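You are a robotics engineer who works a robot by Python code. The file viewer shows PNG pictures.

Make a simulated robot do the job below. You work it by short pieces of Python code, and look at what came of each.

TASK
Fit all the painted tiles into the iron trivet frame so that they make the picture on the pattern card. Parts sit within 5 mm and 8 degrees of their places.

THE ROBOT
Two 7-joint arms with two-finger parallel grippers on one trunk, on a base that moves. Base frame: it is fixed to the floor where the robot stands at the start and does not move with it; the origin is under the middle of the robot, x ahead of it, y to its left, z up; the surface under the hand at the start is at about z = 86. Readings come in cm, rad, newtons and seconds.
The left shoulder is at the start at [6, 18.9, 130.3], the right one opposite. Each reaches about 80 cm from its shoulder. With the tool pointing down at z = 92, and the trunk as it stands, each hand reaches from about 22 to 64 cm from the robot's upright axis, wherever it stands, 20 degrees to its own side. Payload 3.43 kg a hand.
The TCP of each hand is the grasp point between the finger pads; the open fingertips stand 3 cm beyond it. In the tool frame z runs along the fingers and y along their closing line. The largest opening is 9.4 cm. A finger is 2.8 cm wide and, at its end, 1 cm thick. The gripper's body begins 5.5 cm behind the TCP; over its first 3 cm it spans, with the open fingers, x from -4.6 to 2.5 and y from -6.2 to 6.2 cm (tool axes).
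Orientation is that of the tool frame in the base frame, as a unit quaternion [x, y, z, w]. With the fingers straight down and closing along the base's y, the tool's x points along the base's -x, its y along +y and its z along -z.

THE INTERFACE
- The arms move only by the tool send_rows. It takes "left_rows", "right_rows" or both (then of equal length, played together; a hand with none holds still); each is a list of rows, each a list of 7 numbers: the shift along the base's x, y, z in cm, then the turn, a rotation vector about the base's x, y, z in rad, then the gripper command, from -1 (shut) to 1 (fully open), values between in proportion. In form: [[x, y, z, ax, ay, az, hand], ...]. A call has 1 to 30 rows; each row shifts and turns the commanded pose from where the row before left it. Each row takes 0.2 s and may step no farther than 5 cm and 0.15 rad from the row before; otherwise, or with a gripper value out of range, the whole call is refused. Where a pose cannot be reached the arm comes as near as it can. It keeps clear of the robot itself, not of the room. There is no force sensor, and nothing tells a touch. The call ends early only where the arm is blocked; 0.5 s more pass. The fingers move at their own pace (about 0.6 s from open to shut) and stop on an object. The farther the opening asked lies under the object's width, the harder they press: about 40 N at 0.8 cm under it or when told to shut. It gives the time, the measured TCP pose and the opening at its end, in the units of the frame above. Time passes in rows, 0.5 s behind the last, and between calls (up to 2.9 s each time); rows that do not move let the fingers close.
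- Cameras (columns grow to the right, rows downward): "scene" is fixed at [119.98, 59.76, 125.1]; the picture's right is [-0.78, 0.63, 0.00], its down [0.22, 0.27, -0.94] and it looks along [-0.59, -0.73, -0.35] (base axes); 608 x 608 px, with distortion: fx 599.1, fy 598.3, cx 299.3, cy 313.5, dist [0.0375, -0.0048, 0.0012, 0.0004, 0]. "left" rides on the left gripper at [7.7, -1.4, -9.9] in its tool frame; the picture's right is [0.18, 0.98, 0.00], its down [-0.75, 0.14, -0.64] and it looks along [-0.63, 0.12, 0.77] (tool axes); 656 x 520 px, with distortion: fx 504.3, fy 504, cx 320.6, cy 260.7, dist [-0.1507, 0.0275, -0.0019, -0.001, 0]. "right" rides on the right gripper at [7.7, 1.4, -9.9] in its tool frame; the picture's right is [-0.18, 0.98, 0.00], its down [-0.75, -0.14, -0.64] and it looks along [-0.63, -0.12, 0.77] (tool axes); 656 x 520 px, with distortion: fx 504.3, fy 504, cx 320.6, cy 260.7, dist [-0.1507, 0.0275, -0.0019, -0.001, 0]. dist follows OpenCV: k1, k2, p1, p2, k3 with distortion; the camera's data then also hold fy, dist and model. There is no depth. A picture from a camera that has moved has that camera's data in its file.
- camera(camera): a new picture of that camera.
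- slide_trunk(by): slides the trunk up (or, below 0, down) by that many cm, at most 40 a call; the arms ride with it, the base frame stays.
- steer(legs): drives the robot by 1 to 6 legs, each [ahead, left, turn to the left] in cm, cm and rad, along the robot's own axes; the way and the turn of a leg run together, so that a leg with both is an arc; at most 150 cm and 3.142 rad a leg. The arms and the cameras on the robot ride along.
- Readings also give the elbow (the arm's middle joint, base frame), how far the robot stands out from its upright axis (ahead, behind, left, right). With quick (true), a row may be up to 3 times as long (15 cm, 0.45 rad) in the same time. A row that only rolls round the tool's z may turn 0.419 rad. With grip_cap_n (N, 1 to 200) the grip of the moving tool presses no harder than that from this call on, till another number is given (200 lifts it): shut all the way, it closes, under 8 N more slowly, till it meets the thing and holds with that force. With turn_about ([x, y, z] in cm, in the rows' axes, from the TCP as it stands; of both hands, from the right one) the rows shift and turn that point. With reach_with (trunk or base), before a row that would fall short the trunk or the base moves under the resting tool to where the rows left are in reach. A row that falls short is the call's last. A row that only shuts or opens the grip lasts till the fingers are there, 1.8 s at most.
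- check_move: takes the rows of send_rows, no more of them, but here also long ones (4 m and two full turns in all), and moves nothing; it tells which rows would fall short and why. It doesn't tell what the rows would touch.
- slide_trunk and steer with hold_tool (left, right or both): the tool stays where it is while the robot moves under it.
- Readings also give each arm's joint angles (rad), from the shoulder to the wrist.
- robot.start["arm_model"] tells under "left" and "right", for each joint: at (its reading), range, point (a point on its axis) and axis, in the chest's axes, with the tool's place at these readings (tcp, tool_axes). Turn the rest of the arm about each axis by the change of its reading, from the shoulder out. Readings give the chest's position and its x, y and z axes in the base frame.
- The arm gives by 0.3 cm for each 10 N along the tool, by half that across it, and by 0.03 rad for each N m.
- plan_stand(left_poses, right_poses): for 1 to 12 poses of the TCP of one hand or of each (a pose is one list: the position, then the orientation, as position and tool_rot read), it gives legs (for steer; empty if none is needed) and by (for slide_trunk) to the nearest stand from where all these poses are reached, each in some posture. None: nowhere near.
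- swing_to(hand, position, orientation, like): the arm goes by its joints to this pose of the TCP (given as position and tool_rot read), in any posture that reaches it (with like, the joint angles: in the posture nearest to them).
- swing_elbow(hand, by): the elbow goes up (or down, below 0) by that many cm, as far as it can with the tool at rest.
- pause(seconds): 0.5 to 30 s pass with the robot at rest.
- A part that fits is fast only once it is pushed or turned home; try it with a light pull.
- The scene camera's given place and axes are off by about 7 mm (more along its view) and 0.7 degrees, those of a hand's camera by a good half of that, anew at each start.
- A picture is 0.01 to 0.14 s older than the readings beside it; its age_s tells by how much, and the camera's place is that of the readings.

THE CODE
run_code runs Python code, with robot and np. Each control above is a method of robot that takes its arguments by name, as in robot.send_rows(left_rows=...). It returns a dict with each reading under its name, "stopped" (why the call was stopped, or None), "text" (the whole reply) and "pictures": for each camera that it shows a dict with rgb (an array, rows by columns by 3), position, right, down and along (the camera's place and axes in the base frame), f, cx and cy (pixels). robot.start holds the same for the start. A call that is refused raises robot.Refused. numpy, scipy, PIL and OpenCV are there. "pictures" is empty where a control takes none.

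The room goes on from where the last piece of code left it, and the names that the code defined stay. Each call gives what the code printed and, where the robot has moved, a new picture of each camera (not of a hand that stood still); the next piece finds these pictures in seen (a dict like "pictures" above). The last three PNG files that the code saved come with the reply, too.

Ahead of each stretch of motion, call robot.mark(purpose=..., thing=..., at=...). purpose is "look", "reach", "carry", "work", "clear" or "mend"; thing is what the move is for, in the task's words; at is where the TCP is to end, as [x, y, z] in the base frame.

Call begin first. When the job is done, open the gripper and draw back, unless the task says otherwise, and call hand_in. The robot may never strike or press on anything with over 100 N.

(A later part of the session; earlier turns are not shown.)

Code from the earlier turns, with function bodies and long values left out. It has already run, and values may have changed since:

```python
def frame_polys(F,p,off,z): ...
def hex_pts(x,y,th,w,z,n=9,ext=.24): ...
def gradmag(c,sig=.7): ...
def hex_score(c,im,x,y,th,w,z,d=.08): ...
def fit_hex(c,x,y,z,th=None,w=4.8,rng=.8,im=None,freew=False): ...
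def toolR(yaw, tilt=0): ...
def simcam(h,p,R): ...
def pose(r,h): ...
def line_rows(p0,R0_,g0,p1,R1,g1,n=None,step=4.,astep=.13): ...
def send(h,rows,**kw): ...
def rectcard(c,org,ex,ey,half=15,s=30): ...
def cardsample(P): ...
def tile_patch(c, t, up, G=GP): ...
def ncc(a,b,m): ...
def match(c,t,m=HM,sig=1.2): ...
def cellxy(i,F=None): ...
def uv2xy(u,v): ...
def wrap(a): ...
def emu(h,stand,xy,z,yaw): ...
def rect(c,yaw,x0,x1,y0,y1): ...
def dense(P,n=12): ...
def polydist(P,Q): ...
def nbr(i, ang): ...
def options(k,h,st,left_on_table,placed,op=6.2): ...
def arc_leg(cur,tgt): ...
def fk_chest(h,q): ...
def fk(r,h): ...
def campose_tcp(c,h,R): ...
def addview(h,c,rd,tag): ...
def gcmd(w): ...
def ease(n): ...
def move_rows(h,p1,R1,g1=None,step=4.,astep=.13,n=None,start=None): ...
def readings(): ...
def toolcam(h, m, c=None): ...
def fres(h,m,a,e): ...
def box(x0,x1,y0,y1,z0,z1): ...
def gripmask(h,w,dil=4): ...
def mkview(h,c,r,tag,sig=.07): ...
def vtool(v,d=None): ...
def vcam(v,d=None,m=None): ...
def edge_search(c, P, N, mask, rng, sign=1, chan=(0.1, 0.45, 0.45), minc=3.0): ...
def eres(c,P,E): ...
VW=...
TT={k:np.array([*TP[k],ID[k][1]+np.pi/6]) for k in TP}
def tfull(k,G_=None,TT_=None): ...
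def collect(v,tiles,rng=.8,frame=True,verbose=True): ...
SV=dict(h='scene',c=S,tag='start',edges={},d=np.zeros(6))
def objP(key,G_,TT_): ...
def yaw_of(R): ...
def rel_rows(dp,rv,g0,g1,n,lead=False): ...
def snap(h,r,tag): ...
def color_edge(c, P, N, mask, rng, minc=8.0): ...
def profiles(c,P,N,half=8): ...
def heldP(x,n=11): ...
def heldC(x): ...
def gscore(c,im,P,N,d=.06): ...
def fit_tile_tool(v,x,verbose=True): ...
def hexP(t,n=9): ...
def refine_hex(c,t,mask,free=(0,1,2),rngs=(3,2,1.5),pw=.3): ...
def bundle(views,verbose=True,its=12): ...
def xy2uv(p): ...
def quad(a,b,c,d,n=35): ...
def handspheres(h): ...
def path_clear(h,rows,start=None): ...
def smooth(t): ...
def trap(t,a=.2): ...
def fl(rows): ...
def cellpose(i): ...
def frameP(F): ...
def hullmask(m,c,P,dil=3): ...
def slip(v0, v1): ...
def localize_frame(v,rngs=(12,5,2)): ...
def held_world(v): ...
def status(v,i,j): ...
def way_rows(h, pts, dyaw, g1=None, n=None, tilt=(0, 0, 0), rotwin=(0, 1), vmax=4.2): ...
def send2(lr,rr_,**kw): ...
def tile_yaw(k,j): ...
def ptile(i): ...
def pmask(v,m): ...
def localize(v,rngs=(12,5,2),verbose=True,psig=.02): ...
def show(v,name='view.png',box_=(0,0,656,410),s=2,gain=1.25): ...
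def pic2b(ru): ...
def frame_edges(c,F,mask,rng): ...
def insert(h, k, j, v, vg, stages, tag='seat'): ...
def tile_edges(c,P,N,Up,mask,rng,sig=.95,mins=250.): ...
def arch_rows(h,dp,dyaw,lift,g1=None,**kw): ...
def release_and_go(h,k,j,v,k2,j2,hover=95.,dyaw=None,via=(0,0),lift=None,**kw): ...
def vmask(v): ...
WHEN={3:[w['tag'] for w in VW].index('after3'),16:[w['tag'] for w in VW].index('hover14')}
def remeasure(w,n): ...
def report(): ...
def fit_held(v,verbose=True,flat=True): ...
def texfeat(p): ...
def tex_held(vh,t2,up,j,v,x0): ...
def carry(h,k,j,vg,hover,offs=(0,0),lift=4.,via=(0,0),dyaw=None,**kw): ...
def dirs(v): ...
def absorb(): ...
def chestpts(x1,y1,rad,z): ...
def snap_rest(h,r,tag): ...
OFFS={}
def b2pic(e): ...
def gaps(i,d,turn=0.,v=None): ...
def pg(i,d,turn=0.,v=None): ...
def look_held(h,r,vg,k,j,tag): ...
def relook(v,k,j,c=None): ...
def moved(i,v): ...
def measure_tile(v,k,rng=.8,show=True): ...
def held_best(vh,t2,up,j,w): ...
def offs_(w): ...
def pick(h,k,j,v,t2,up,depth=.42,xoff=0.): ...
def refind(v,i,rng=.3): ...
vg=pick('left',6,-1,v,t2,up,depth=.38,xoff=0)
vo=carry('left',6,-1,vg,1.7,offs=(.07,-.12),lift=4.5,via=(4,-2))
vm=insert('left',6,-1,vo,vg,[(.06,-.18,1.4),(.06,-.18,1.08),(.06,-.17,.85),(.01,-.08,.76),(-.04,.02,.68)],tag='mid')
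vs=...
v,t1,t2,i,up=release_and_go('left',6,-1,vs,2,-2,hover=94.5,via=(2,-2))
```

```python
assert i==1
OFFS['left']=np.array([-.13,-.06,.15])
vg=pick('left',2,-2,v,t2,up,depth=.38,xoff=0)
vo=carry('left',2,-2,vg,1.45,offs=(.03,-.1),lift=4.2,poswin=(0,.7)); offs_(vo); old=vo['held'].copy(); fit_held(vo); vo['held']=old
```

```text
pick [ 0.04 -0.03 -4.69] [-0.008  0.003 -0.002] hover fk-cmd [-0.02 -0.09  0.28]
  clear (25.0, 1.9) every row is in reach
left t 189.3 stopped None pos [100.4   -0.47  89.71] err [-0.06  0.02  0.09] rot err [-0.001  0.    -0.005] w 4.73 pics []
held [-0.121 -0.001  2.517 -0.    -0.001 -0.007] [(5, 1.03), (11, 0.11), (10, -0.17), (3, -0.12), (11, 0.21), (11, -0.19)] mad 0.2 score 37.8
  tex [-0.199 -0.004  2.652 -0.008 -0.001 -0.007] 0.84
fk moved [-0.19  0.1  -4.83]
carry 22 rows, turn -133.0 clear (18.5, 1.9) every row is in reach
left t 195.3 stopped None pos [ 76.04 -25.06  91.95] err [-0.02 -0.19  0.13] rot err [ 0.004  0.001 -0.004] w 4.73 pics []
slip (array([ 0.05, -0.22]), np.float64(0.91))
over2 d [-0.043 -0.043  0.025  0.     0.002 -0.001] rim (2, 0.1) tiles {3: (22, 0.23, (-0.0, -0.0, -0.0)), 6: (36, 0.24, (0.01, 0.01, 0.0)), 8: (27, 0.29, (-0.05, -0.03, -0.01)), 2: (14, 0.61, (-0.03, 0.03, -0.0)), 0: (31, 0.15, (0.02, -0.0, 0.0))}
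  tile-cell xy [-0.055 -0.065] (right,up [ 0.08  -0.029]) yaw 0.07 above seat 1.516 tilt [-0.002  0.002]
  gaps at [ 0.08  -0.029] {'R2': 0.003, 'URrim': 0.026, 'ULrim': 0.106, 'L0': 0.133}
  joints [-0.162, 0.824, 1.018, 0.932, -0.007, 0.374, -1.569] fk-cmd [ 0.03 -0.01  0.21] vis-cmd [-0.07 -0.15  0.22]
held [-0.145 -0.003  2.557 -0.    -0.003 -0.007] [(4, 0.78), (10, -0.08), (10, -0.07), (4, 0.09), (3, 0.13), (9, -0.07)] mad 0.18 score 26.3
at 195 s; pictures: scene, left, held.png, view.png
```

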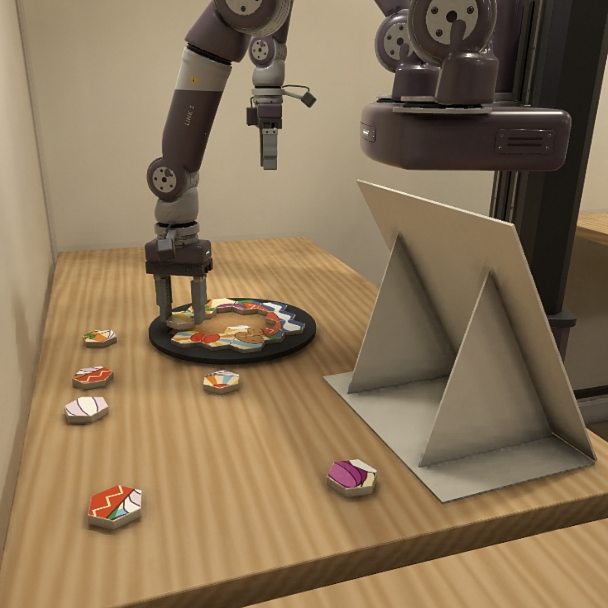

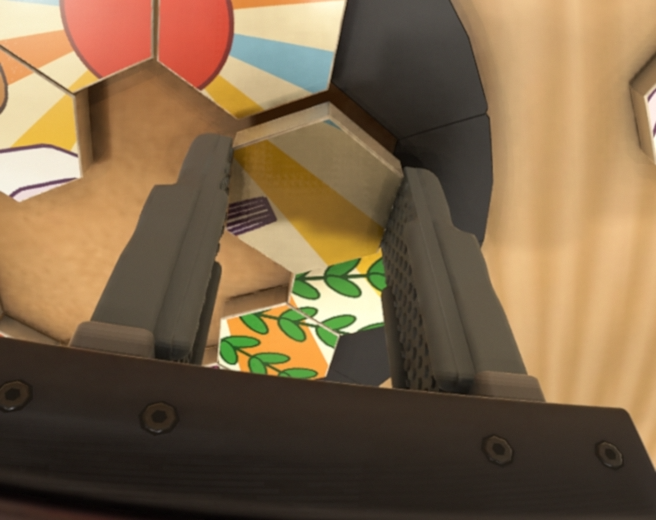

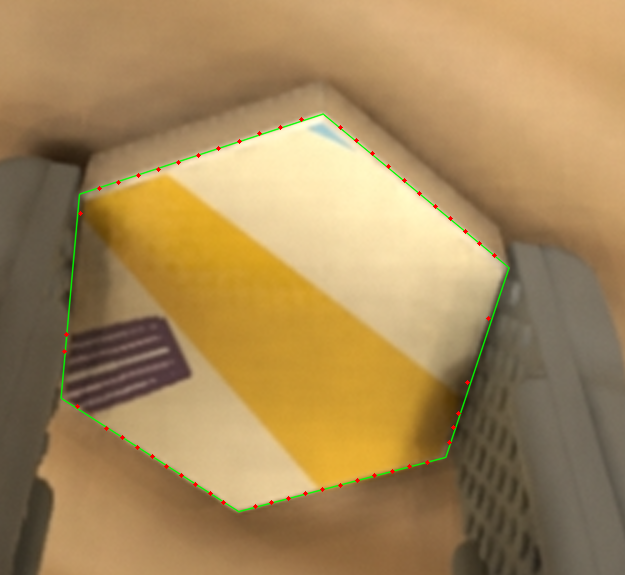

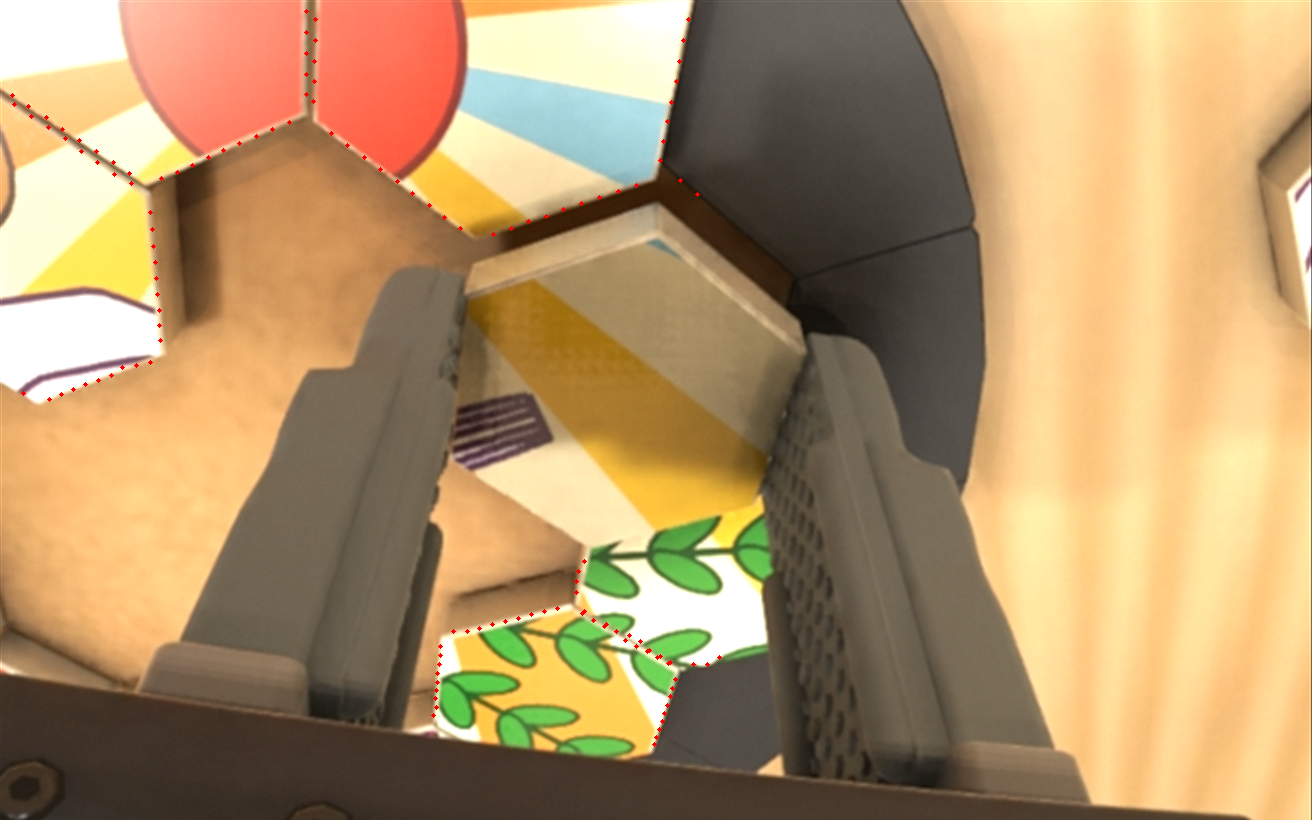

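```python
import inspect
print(vo['tag'], vo['held'])
localize(vo); status(vo,1,-2); show(vo)
```

```text
over2 [-0.12078393 -0.00089553  2.51678384 -0.00047987 -0.00126891 -0.00652054]
over2 d [-0.045 -0.042  0.026  0.     0.002 -0.001] rim (2, 0.11) tiles {3: (22, 0.24, (-0.0, -0.0, -0.0)), 6: (35, 0.21, (0.01, 0.01, 0.0)), 8: (27, 0.3, (-0.05, -0.02, -0.01)), 2: (15, 0.76, (-0.03, 0.03, -0.0)), 0: (31, 0.15, (0.02, -0.0, 0.0))}
  tile-cell xy [-0.055 -0.065] (right,up [ 0.08 -0.03]) yaw 0.07 above seat 1.516 tilt [-0.0016  0.0019]
at 195 s; pictures: view.png
```

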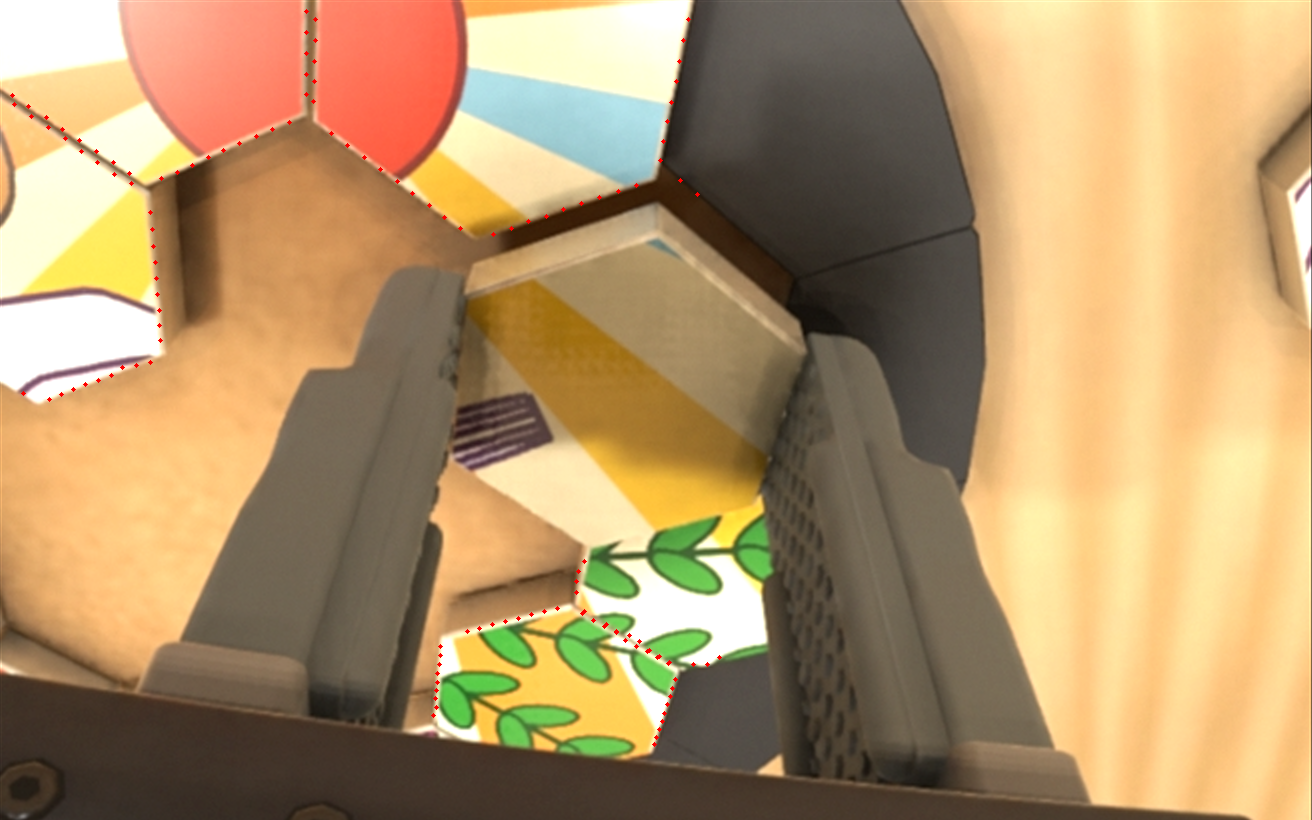

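```python
vm=insert('left',2,-2,vo,vg,[(.06,-.06,1.25),(.06,-.06,.7)],'mid'); offs_(vm)
```

```text
tile-cell xy [-0.055 -0.065] (right,up [ 0.08 -0.03]) yaw 0.07 above seat 1.516 tilt [-0.0016  0.0019]
left t 196.2 stopped None pos [ 75.94 -24.92  91.12] err [-0.1  -0.08  0.12] rot err [ 0.001 -0.004 -0.003] w 4.73 pics []
slip (array([ 0.06, -0.23]), np.float64(0.92))
mid2 d [-0.064 -0.026  0.034  0.001  0.001 -0.001] rim (7, 0.1) tiles {3: (21, 0.31, (-0.01, -0.0, 0.0)), 6: (27, 0.22, (0.0, 0.02, 0.0)), 8: (23, 0.28, (-0.05, -0.02, -0.01)), 2: (15, 0.62, (-0.03, 0.0, -0.0)), 0: (24, 0.16, (0.01, -0.0, 0.0))}
  tile-cell xy [-0.093  0.019] (right,up [ 0.015 -0.094]) yaw 0.08 above seat 0.611 tilt [ 0.005  -0.0012]
  gaps at [ 0.015 -0.094] {'R2': 0.091, 'URrim': 0.115, 'ULrim': 0.13, 'L0': 0.068}
  commanded [-0.022  0.029 -0.816] moved [-0.038  0.083 -0.905] fk [-0.065  0.039 -0.928]
  joints [-0.164, 0.853, 1.018, 0.916, -0.014, 0.354, -1.56] fk-cmd [-0.02  0.    0.09] vis-cmd [-0.1  -0.09  0.13]
at 196 s; pictures: scene, left, view.png
```

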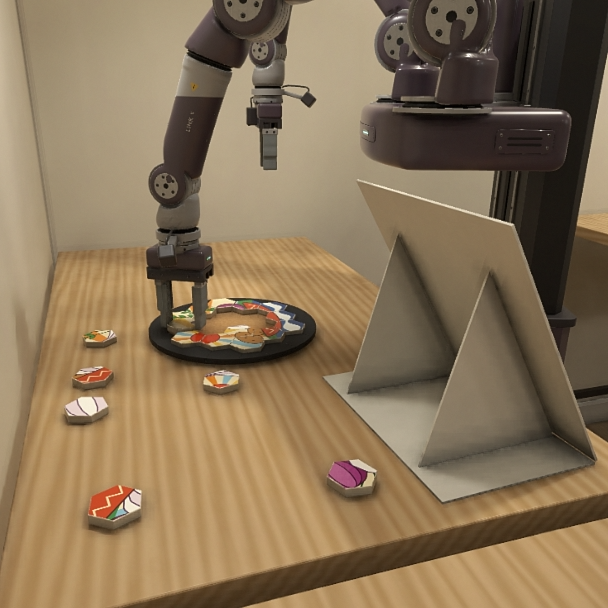

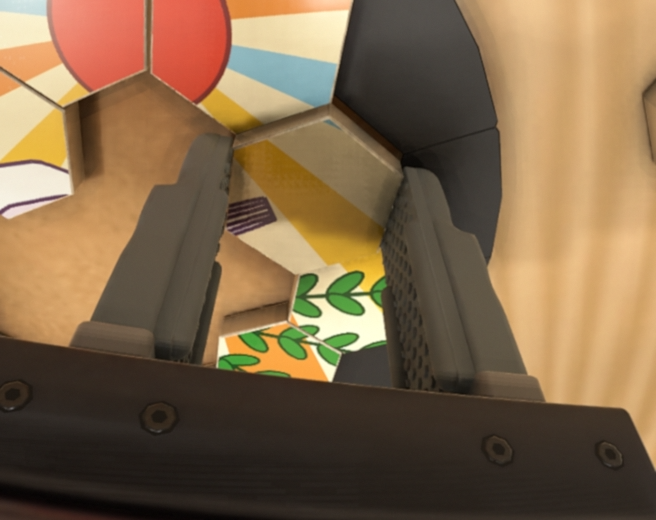

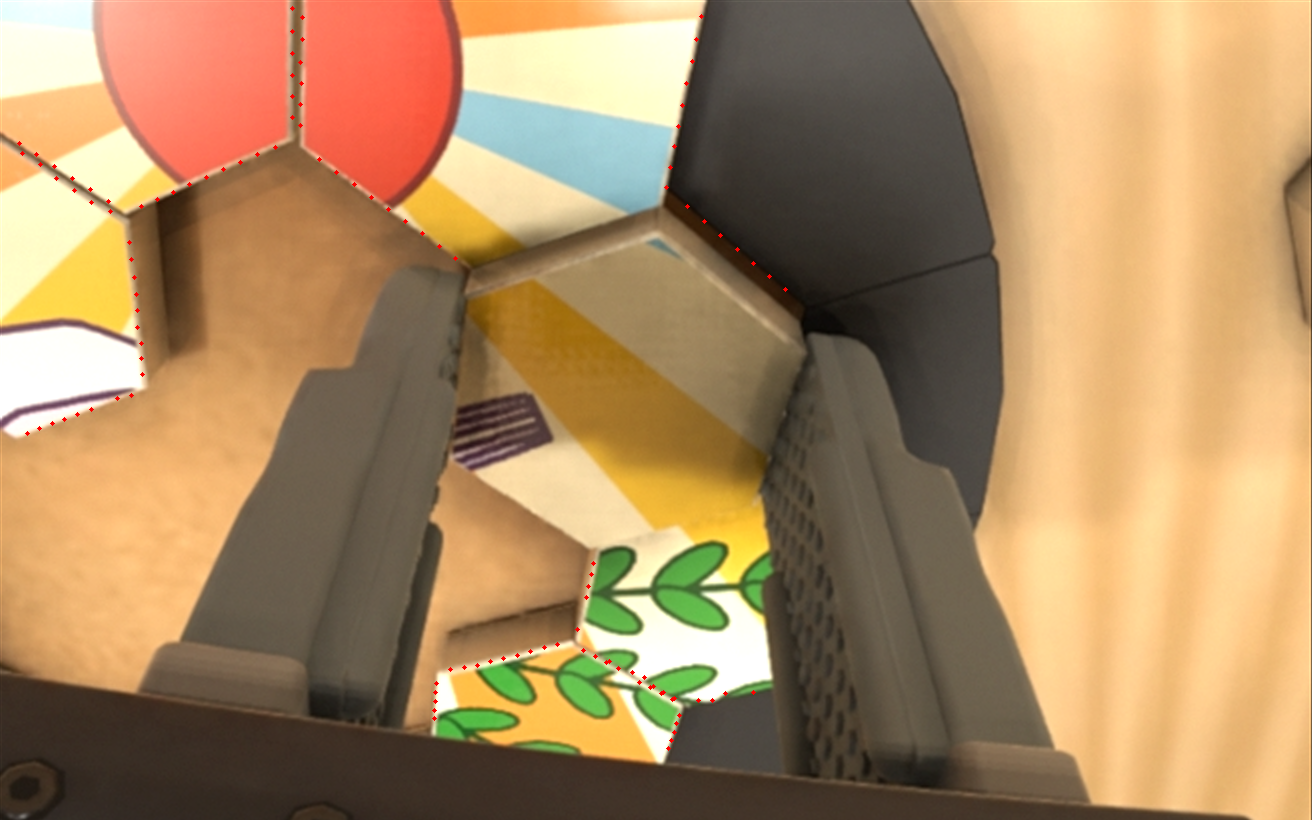

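```python
vs=insert('left',2,-2,vm,vg,[(.025,-.06,.25),(.03,.09,.12)],'seat'); offs_(vs)
```

```text
tile-cell xy [-0.093  0.019] (right,up [ 0.015 -0.094]) yaw 0.08 above seat 0.611 tilt [ 0.005  -0.0012]
left t 197.0 stopped None pos [ 76.01 -25.07  90.66] err [-0.2  -0.15  0.15] rot err [-0.001  0.003 -0.001] w 4.73 pics []
slip (array([ 0.05, -0.23]), np.float64(0.92))
seat2 d [ 0.036 -0.031  0.043  0.001  0.002 -0.   ] rim 0 tiles {3: (20, 0.21, (0.0, -0.01, 0.0)), 6: (23, 0.24, (0.01, 0.01, 0.0)), 8: (21, 0.29, (-0.03, -0.02, -0.01)), 2: (18, 0.57, (-0.02, -0.0, -0.0)), 0: (23, 0.16, (0.11, 0.03, 0.0))}
  tile-cell xy [ 0.034 -0.031] (right,up [0.018 0.043]) yaw 0.07 above seat 0.217 tilt [-0.0041 -0.003 ]
  gaps at [0.018 0.043] {'R2': 0.092, 'URrim': -0.005, 'ULrim': 0.013, 'L0': 0.138}
  commanded [ 0.168 -0.077 -0.491] moved [ 0.128 -0.05  -0.395] fk [ 0.11   0.007 -0.411]
  joints [-0.157, 0.876, 1.007, 0.902, 0.01, 0.361, -1.59] fk-cmd [-0.07  0.09  0.18] vis-cmd [-0.12 -0.06  0.22]
at 197 s; pictures: scene, left, view.png
```

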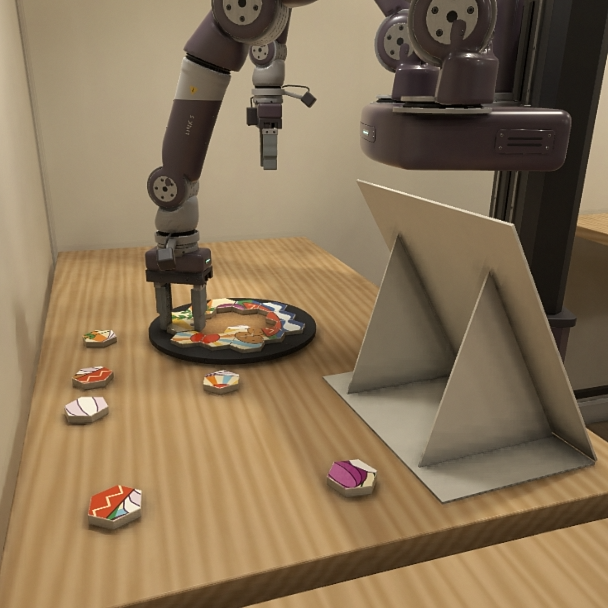

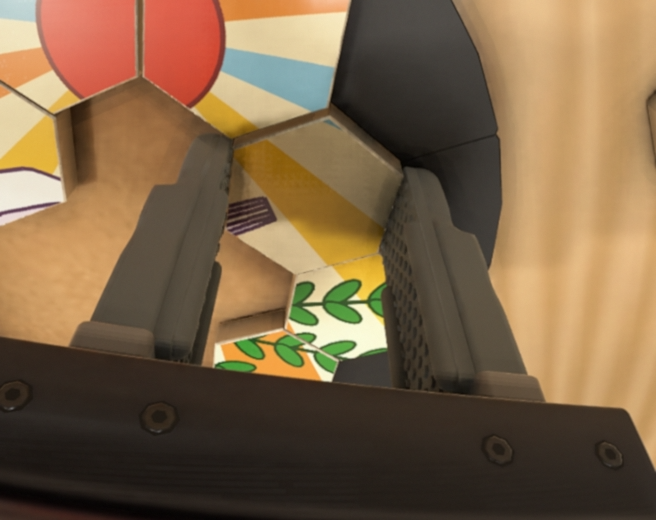

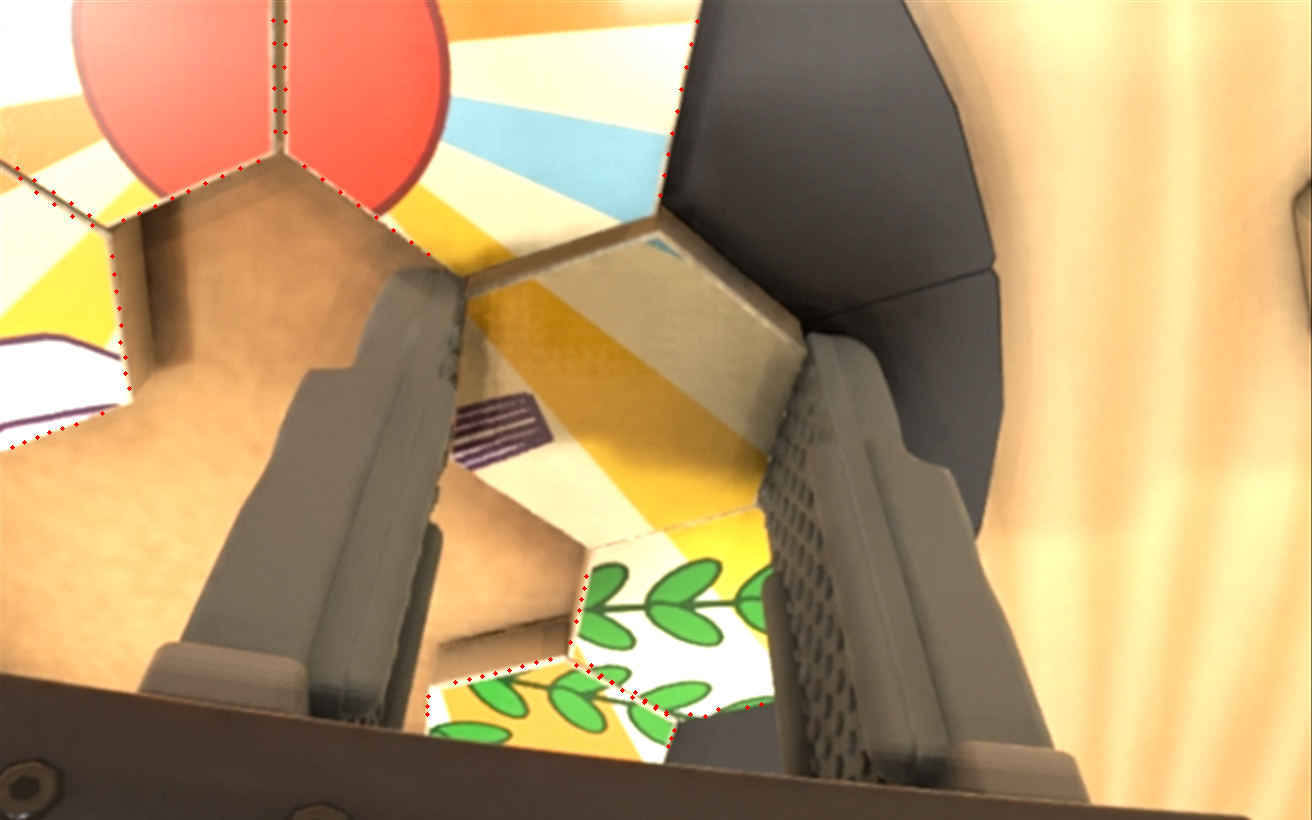

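```python
refind(vs,0)
v,t1,t2,i,up=release_and_go('left',2,-2,vs,8,-2,hover=94.5); WHEN[1]=len(VW)-1
print(t1,t2,i,np.degrees(up))
```

```text
c0 now [-0.04   0.045] 0.09 23 0.15
go 8 rows, turn 13.0 clear (12.6, 15.6) every row is in reach
left t 198.0 stopped None pos [ 76.12 -25.08  91.39] err [-0.09 -0.16  0.08] rot err [-0.006 -0.003  0.   ] w 5.94 pics []
left t 200.0 stopped None pos [80.52 -6.07 94.44] err [-0.12 -0.19  0.16] rot err [-0.003  0.001 -0.004] w 5.94 pics []
t8 at [80.56 -5.96] moved [ 0.04 -0.03] mad 0.39 51 | free z [80.55 -5.99] 87.09 0.18 | match c 4 0.69 next 0.5 up -7.2 was -6.4
[80.56338163 -5.9648278   0.39873044  4.8        87.18758498] [80.54616763 -5.9932833   0.40346658  4.8        87.09229861] 4 352.8455715788934
at 200 s; pictures: scene, left, tile.png
```

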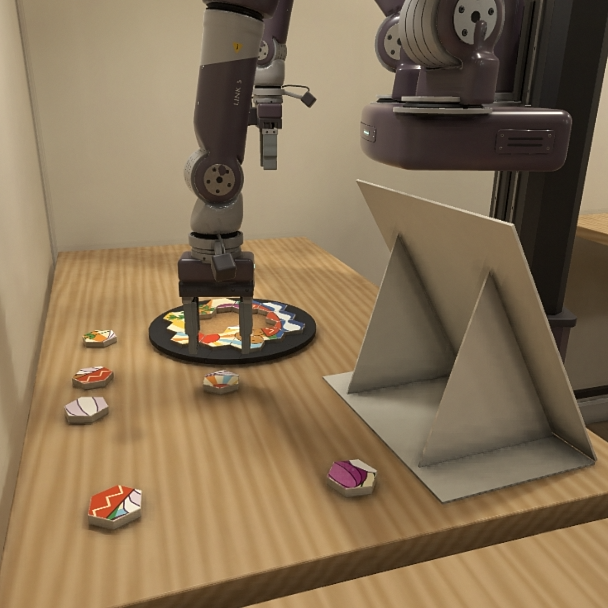

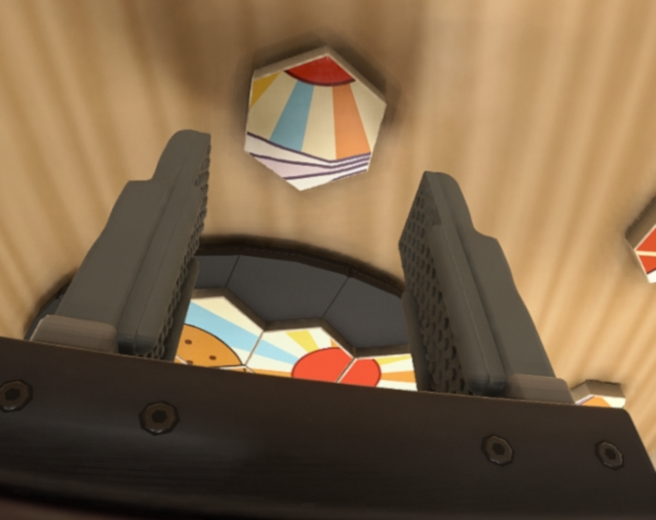

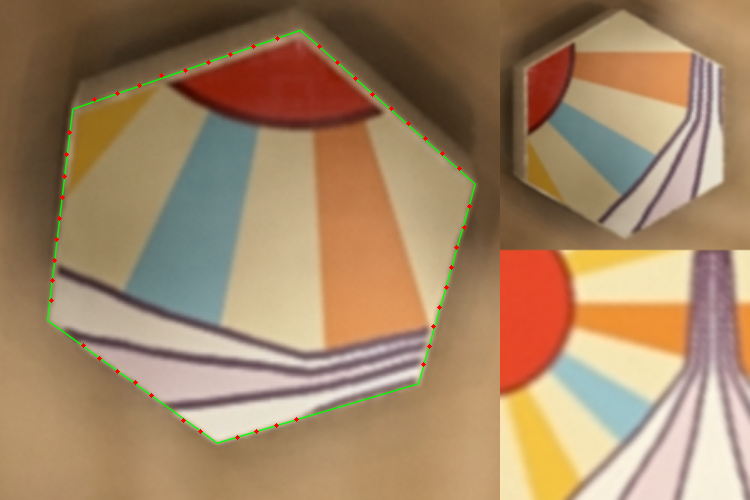

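```python
vg=pick('left',8,-2,v,t2,up,depth=.40); print(vg['held'])
```

```text
pick [ 0.01  0.03 -4.81] [ 0.     0.001 -0.009] hover fk-cmd [-0.09 -0.1   0.3 ]
  clear (12.6, 17.9) every row is in reach
left t 202.9 stopped None pos [80.46 -5.85 89.64] err [-0.19  0.    0.17] rot err [-0.002 -0.001 -0.004] w 4.76 pics []
held [-0.117  0.     2.489 -0.001 -0.001  0.003] [(9, 0.44), (5, -0.1), (9, -0.03), (9, -0.06), (11, 0.09), (10, -0.09)] mad 0.18 score 31.9
  tex [-0.104  0.005  2.475  0.004 -0.001  0.003] 0.93
fk moved [-0.03  0.24 -4.88]
[-0.11029128  0.00284272  2.48187199  0.00119753 -0.00091338  0.00300303]
at 203 s; pictures: scene, left, held.png
```

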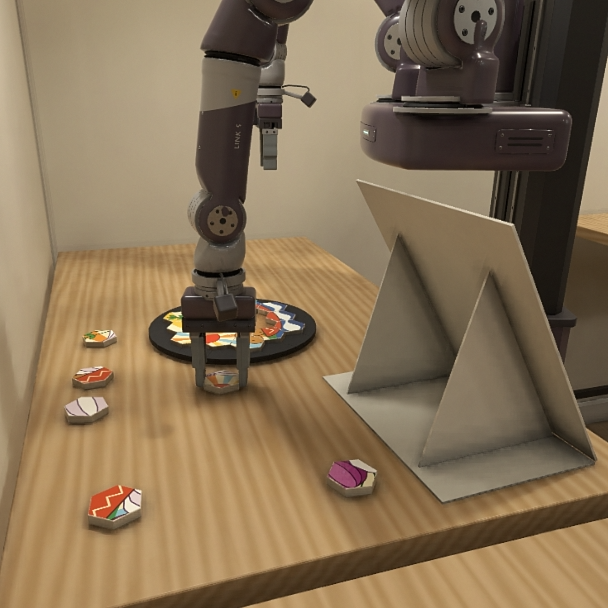

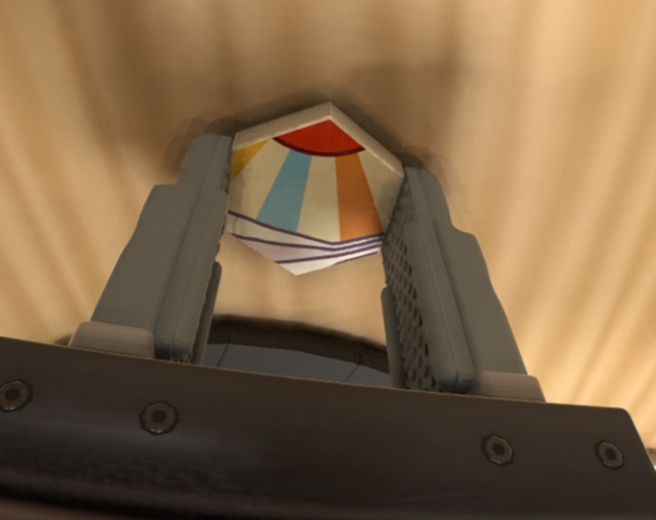

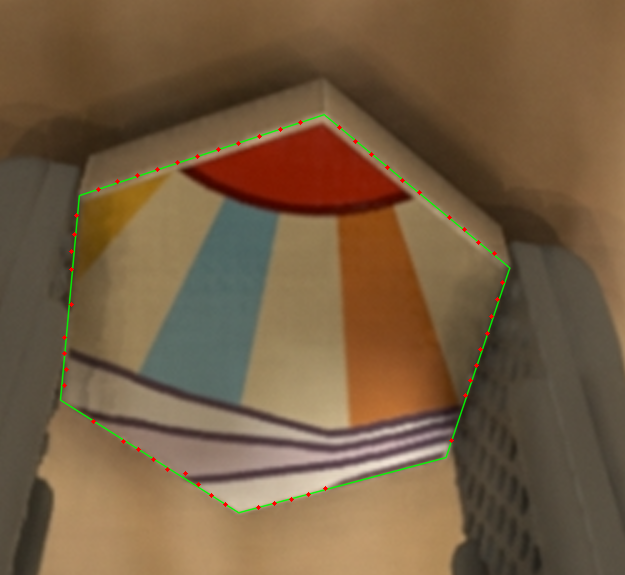

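```python
vo=carry('left',8,-2,vg,1.5,offs=(.11,-.02),lift=3.6); offs_(vo)
```

```text
carry 9 rows, turn -13.0 clear (12.6, 17.9) every row is in reach
left t 205.2 stopped None pos [ 72.8  -21.21  91.97] err [-0.13 -0.02  0.17] rot err [ 0.001 -0.     0.001] w 4.76 pics []
slip (array([0.06, 0.01]), np.float64(0.97))
over8 d [ 0.063  0.011 -0.031  0.002  0.001 -0.001] rim 0 tiles {3: (31, 0.35, (0.02, -0.0, 0.0)), 16: (14, 0.14, (-0.03, 0.02, -0.0)), 17: (11, 0.18, (-0.03, 0.0, 0.0)), 6: (14, 0.16, (0.01, 0.01, -0.0)), 8: (30, 0.22, (-0.01, -0.03, 0.0)), 2: (16, 0.05, (0.02, -0.0, 0.0)), 0: (38, 0.16, (0.02, 0.0, 0.0)), 7: (20, 0.55, (-0.01, 0.0, -0.01)), 12: (28, 0.17, (0.0, 0.01, 0.0)), 1: (25, 0.11, (-0.0, -0.03, 0.0))}
  tile-cell xy [-0.009  0.048] (right,up [-0.043 -0.025]) yaw 0.32 above seat 1.513 tilt [-0.002   0.0059]
  gaps at [-0.043 -0.025] {'UR1': 0.19, 'UL0': 0.158, 'L3': 0.078, 'DL8': -0.04}
  joints [-0.161, 0.691, 1.148, 1.079, -0.01, 0.223, -1.56] fk-cmd [-0.15  0.02  0.25] vis-cmd [-0.05  0.03  0.2 ]
at 205 s; pictures: scene, left, view.png
```

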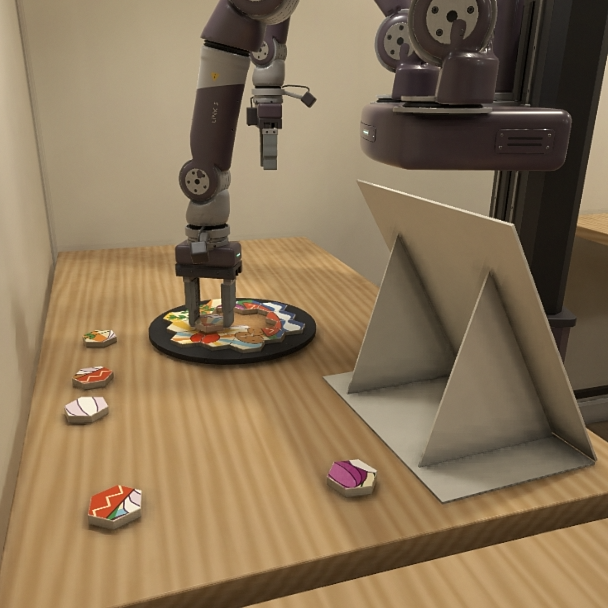

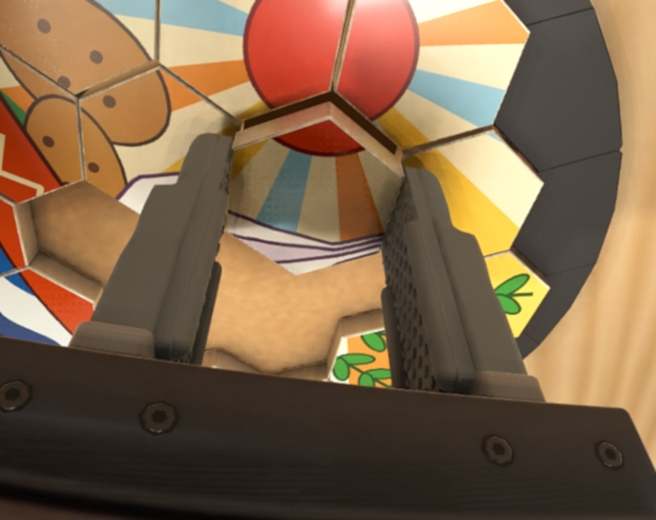

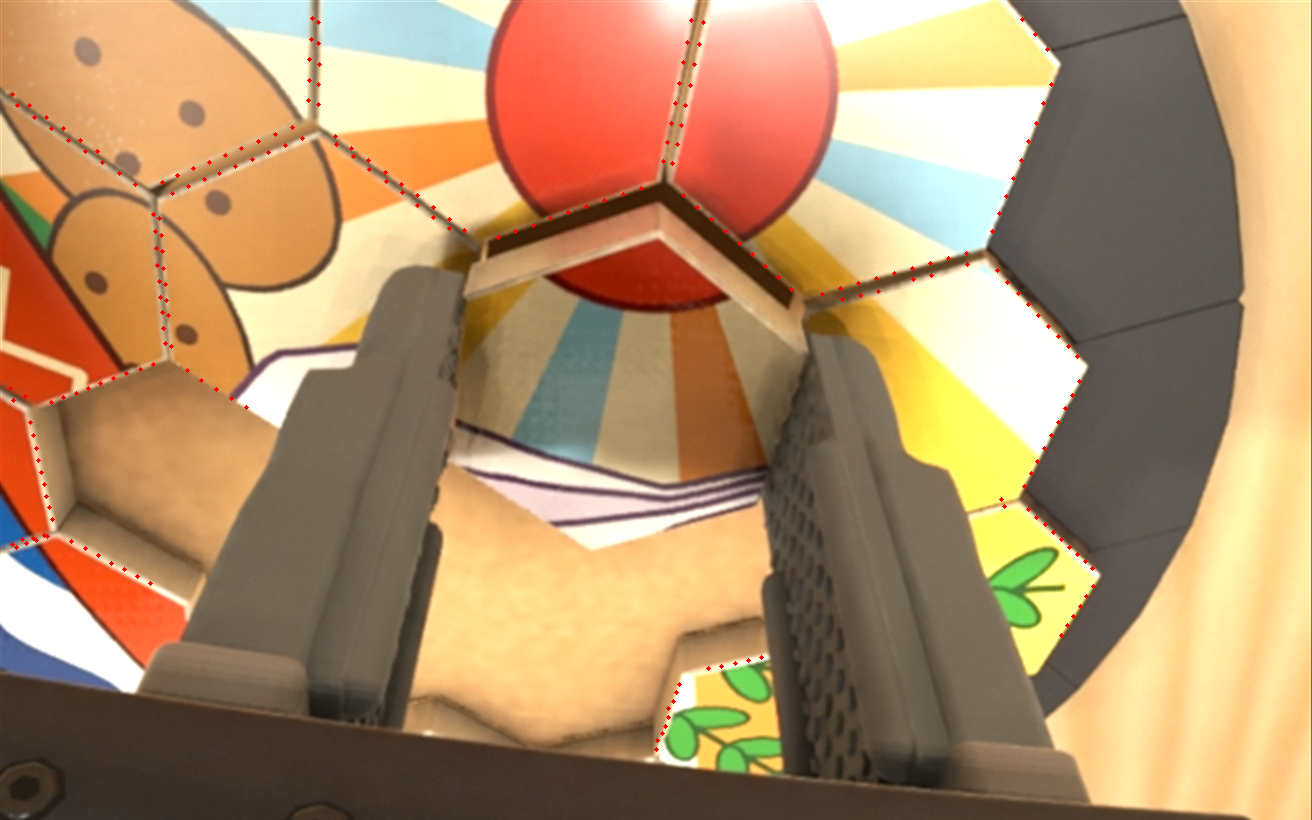

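```python
absorb(); bundle([SV]+[w for w in VW if w['edges']],verbose=False); localize(vo); e,ey,hz=status(vo,4,-2); pg(4,b2pic(e),ey,vo); report()
```

```text
over8 d [ 0.067 -0.005 -0.058  0.003 -0.    -0.001] rim 0 tiles {3: (31, 0.36, (0.01, 0.0, 0.0)), 16: (14, 0.12, (-0.03, 0.01, -0.0)), 17: (11, 0.12, (-0.03, -0.01, 0.0)), 6: (14, 0.15, (0.0, -0.0, -0.0)), 8: (30, 0.25, (0.0, -0.01, 0.0)), 2: (15, 0.09, (0.0, 0.0, -0.0)), 0: (38, 0.18, (0.02, -0.01, -0.0)), 7: (20, 0.61, (0.0, 0.03, -0.0)), 12: (27, 0.15, (-0.01, 0.0, -0.0)), 1: (24, 0.12, (0.01, -0.01, -0.0))}
  tile-cell xy [-0.018  0.037] (right,up [-0.029 -0.03 ]) yaw 0.33 above seat 1.505 tilt [-0.0012  0.0077]
  gaps at [-0.029 -0.03 ] {'UR1': 0.185, 'UL0': 0.161, 'L3': 0.081, 'DL8': -0.047}
c3: right -0.024 up -0.010 turn 0.55 | c16: right -0.039 up -0.020 turn 0.10 | c17: right -0.071 up 0.002 turn 0.01 | c15: right 0.018 up -0.038 turn -0.12 | c6: right -0.043 up 0.018 turn -0.14 | c8: right 0.061 up 0.052 turn -0.24 | c2: right 0.015 up 0.056 turn 0.49 | c0: right -0.042 up 0.035 turn 0.16 | c7: right -0.030 up 0.026 turn -0.20 | c12: right 0.042 up 0.102 turn 0.18 | c11: right 0.001 up 0.070 turn 0.51 | c18: right 0.036 up 0.002 turn 0.01 | c1: right 0.048 up 0.033 turn 0.13 |
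at 205 s; pictures: none, as the robot has not moved
```

```python
vm=insert('left',8,-2,vo,vg,[(.01,.07,1.3),(.01,.07,.72)],'mid'); offs_(vm)
```

```text
tile-cell xy [-0.018  0.037] (right,up [-0.029 -0.03 ]) yaw 0.33 above seat 1.505 tilt [-0.0012  0.0077]
left t 206.1 stopped None pos [ 73.04 -21.4   91.2 ] err [ 0.03 -0.14  0.18] rot err [-0.001 -0.001 -0.004] w 4.76 pics []
slip (array([0.05, 0.01]), np.float64(0.97))
mid8 d [ 0.015 -0.014 -0.036  0.004 -0.     0.   ] rim 0 tiles {3: (31, 0.22, (0.01, 0.01, -0.0)), 16: (7, 0.17, (-0.02, 0.01, -0.0)), 17: (9, 0.07, (-0.01, -0.0, 0.0)), 6: (9, 0.15, (-0.01, -0.0, 0.0)), 8: (29, 0.24, (0.01, -0.01, 0.0)), 2: (15, 0.1, (0.0, -0.0, -0.0)), 0: (31, 0.11, (0.03, -0.01, -0.0)), 7: (15, 0.2, (-0.02, 0.03, -0.0)), 12: (24, 0.11, (-0.0, 0.0, -0.0)), 1: (23, 0.08, (0.01, -0.01, 0.0))}
  tile-cell xy [ 0.089 -0.11 ] (right,up [0.073 0.121]) yaw -0.19 above seat 0.727 tilt [-0.0013  0.0085]
  gaps at [0.073 0.121] {'UR1': 0.009, 'UL0': 0.089, 'L3': 0.183, 'DL8': 0.137}
  commanded [ 0.081 -0.071 -0.785] moved [ 0.107 -0.147 -0.778] fk [ 0.124 -0.089 -0.79 ]
  joints [-0.161, 0.728, 1.138, 1.054, -0.014, 0.223, -1.566] fk-cmd [-0.11  0.    0.24] vis-cmd [-0.02 -0.07  0.18]
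at 206 s; pictures: scene, left, view.png
```

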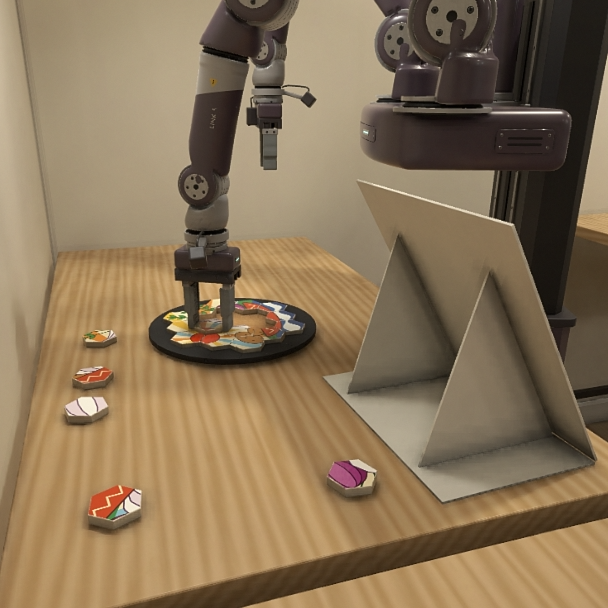

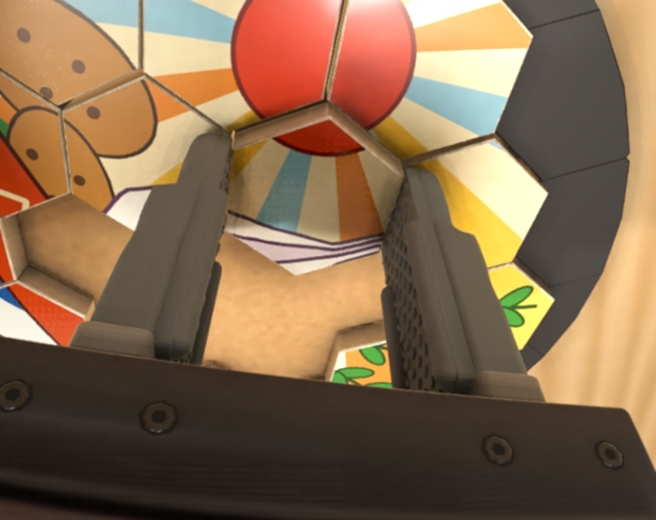

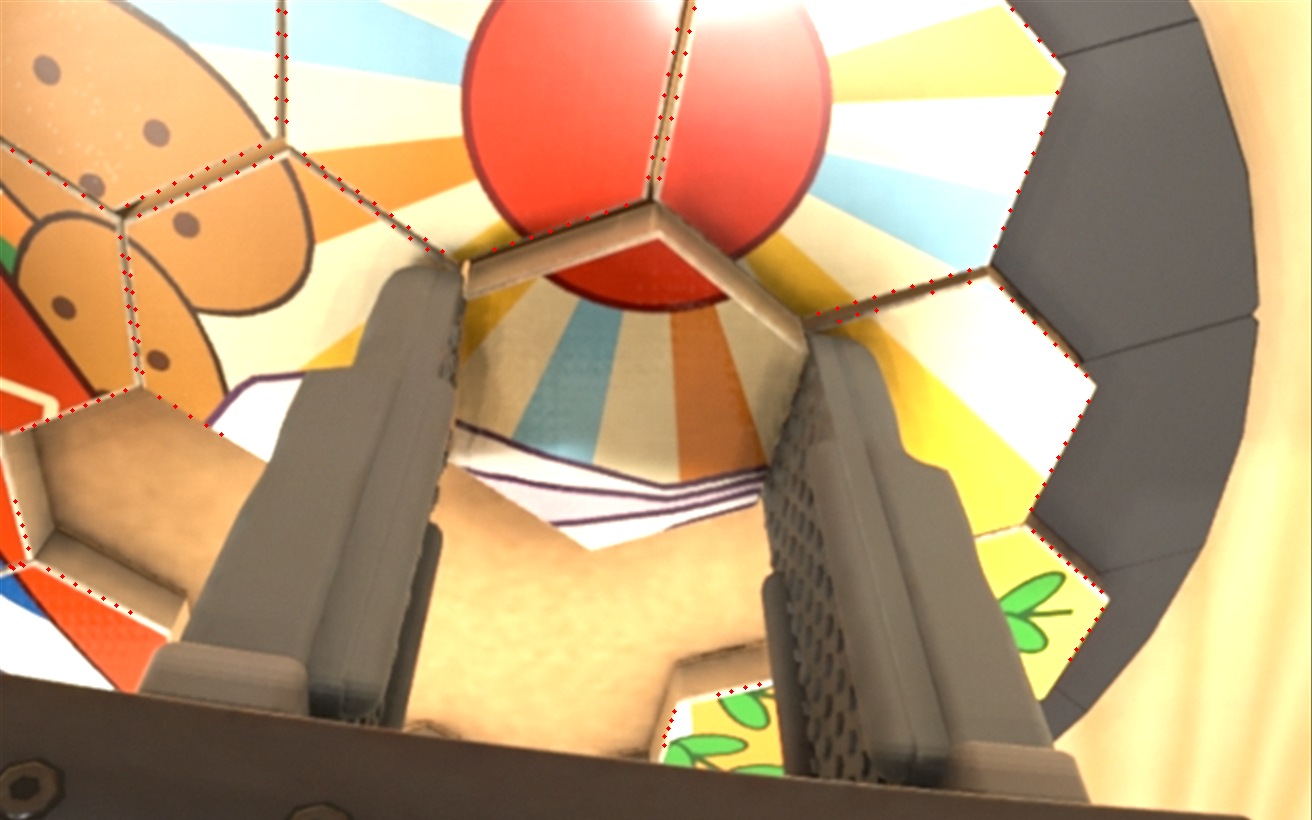

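```python
vs=insert('left',8,-2,vm,vg,[(-.18,.06,.63)],'seat'); offs_(vs)
```

```text
tile-cell xy [ 0.089 -0.11 ] (right,up [0.073 0.121]) yaw -0.19 above seat 0.727 tilt [-0.0013  0.0085]
left t 206.6 stopped None pos [ 73.02 -21.24  91.09] err [-0.02 -0.24  0.17] rot err [-0.001  0.001 -0.008] w 4.76 pics []
slip (array([0.09, 0.02]), np.float64(0.97))
seat8 d [ 0.015  0.003 -0.021  0.004 -0.001  0.   ] rim 0 tiles {3: (23, 0.23, (0.02, 0.02, -0.0)), 16: (9, 0.09, (-0.02, 0.0, -0.0)), 17: (9, 0.08, (-0.01, -0.0, 0.0)), 6: (10, 0.14, (-0.0, 0.0, -0.0)), 8: (28, 0.2, (0.01, -0.01, 0.0)), 2: (15, 0.11, (-0.0, -0.0, -0.0)), 0: (30, 0.09, (0.03, -0.01, -0.0)), 7: (17, 0.27, (-0.02, 0.02, -0.0)), 12: (24, 0.13, (-0.01, -0.0, -0.0)), 1: (23, 0.13, (0.01, -0.02, -0.0))}
  tile-cell xy [0.112 0.065] (right,up [-0.099  0.083]) yaw -0.22 above seat 0.607 tilt [-0.0013  0.0072]
  gaps at [-0.099  0.083] {'UR1': 0.132, 'UL0': 0.037, 'L3': 0.025, 'DL8': 0.023}
  commanded [ 0.029  0.259 -0.097] moved [ 0.023  0.175 -0.12 ] fk [ 0.058  0.196 -0.087]
  joints [-0.155, 0.728, 1.141, 1.056, -0.009, 0.216, -1.578] fk-cmd [-0.08 -0.06  0.25] vis-cmd [-0.03 -0.15  0.15]
at 207 s; pictures: scene, view.png
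```

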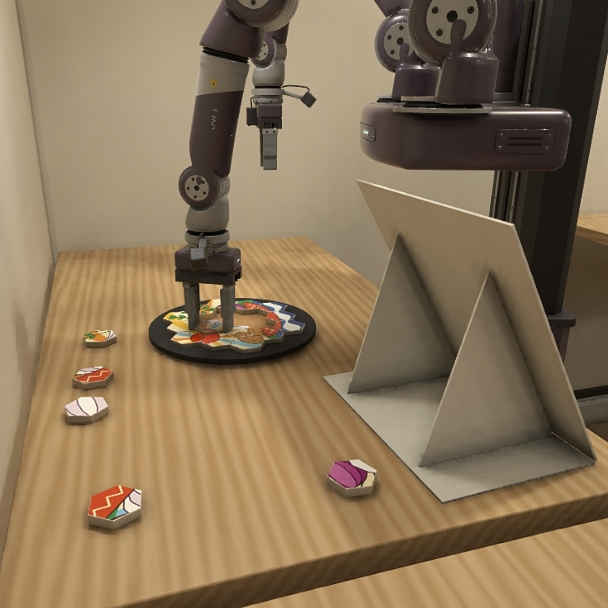

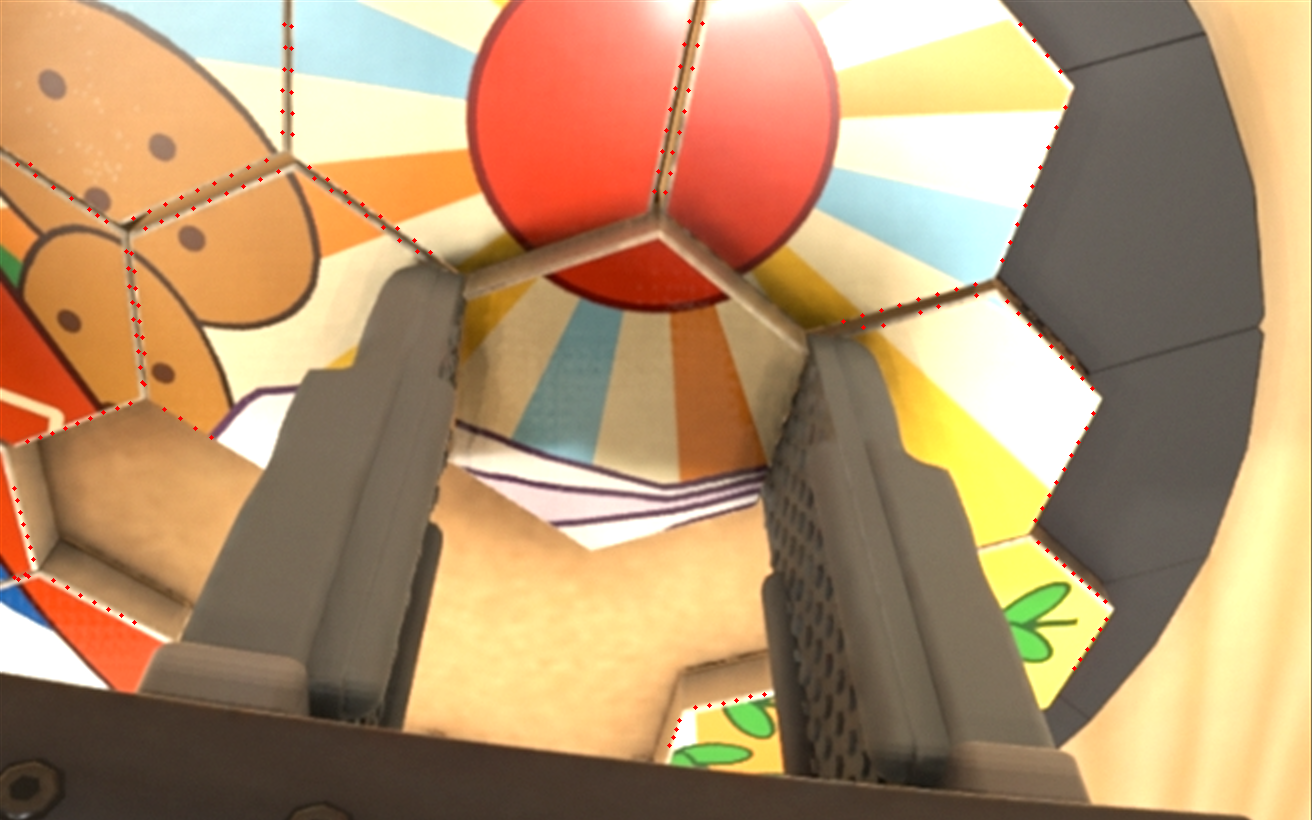

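```python
for j2 in (-1,2,0):
    R=toolR(tile_yaw(4,j2)); 
    print(j2,np.degrees(tile_yaw(4,j2)).round(), robot.plan_stand(left_poses=[[*map(float,TT[4][:2]),94.5,*map(float,R.as_quat())],[*map(float,TT[4][:2]),89.6,*map(float,R.as_quat())]])['text'])
```

```text
-1 -136.0 legs: [[0.0, 0.0, -0.262]]
by: -10.0
2 44.0 legs: [[0.0, 0.0, -0.262]]
by: -10.0
0 -76.0 legs: [[0.0, 0.0, -0.262]]
by: -10.0
at 207 s; pictures: scene
```

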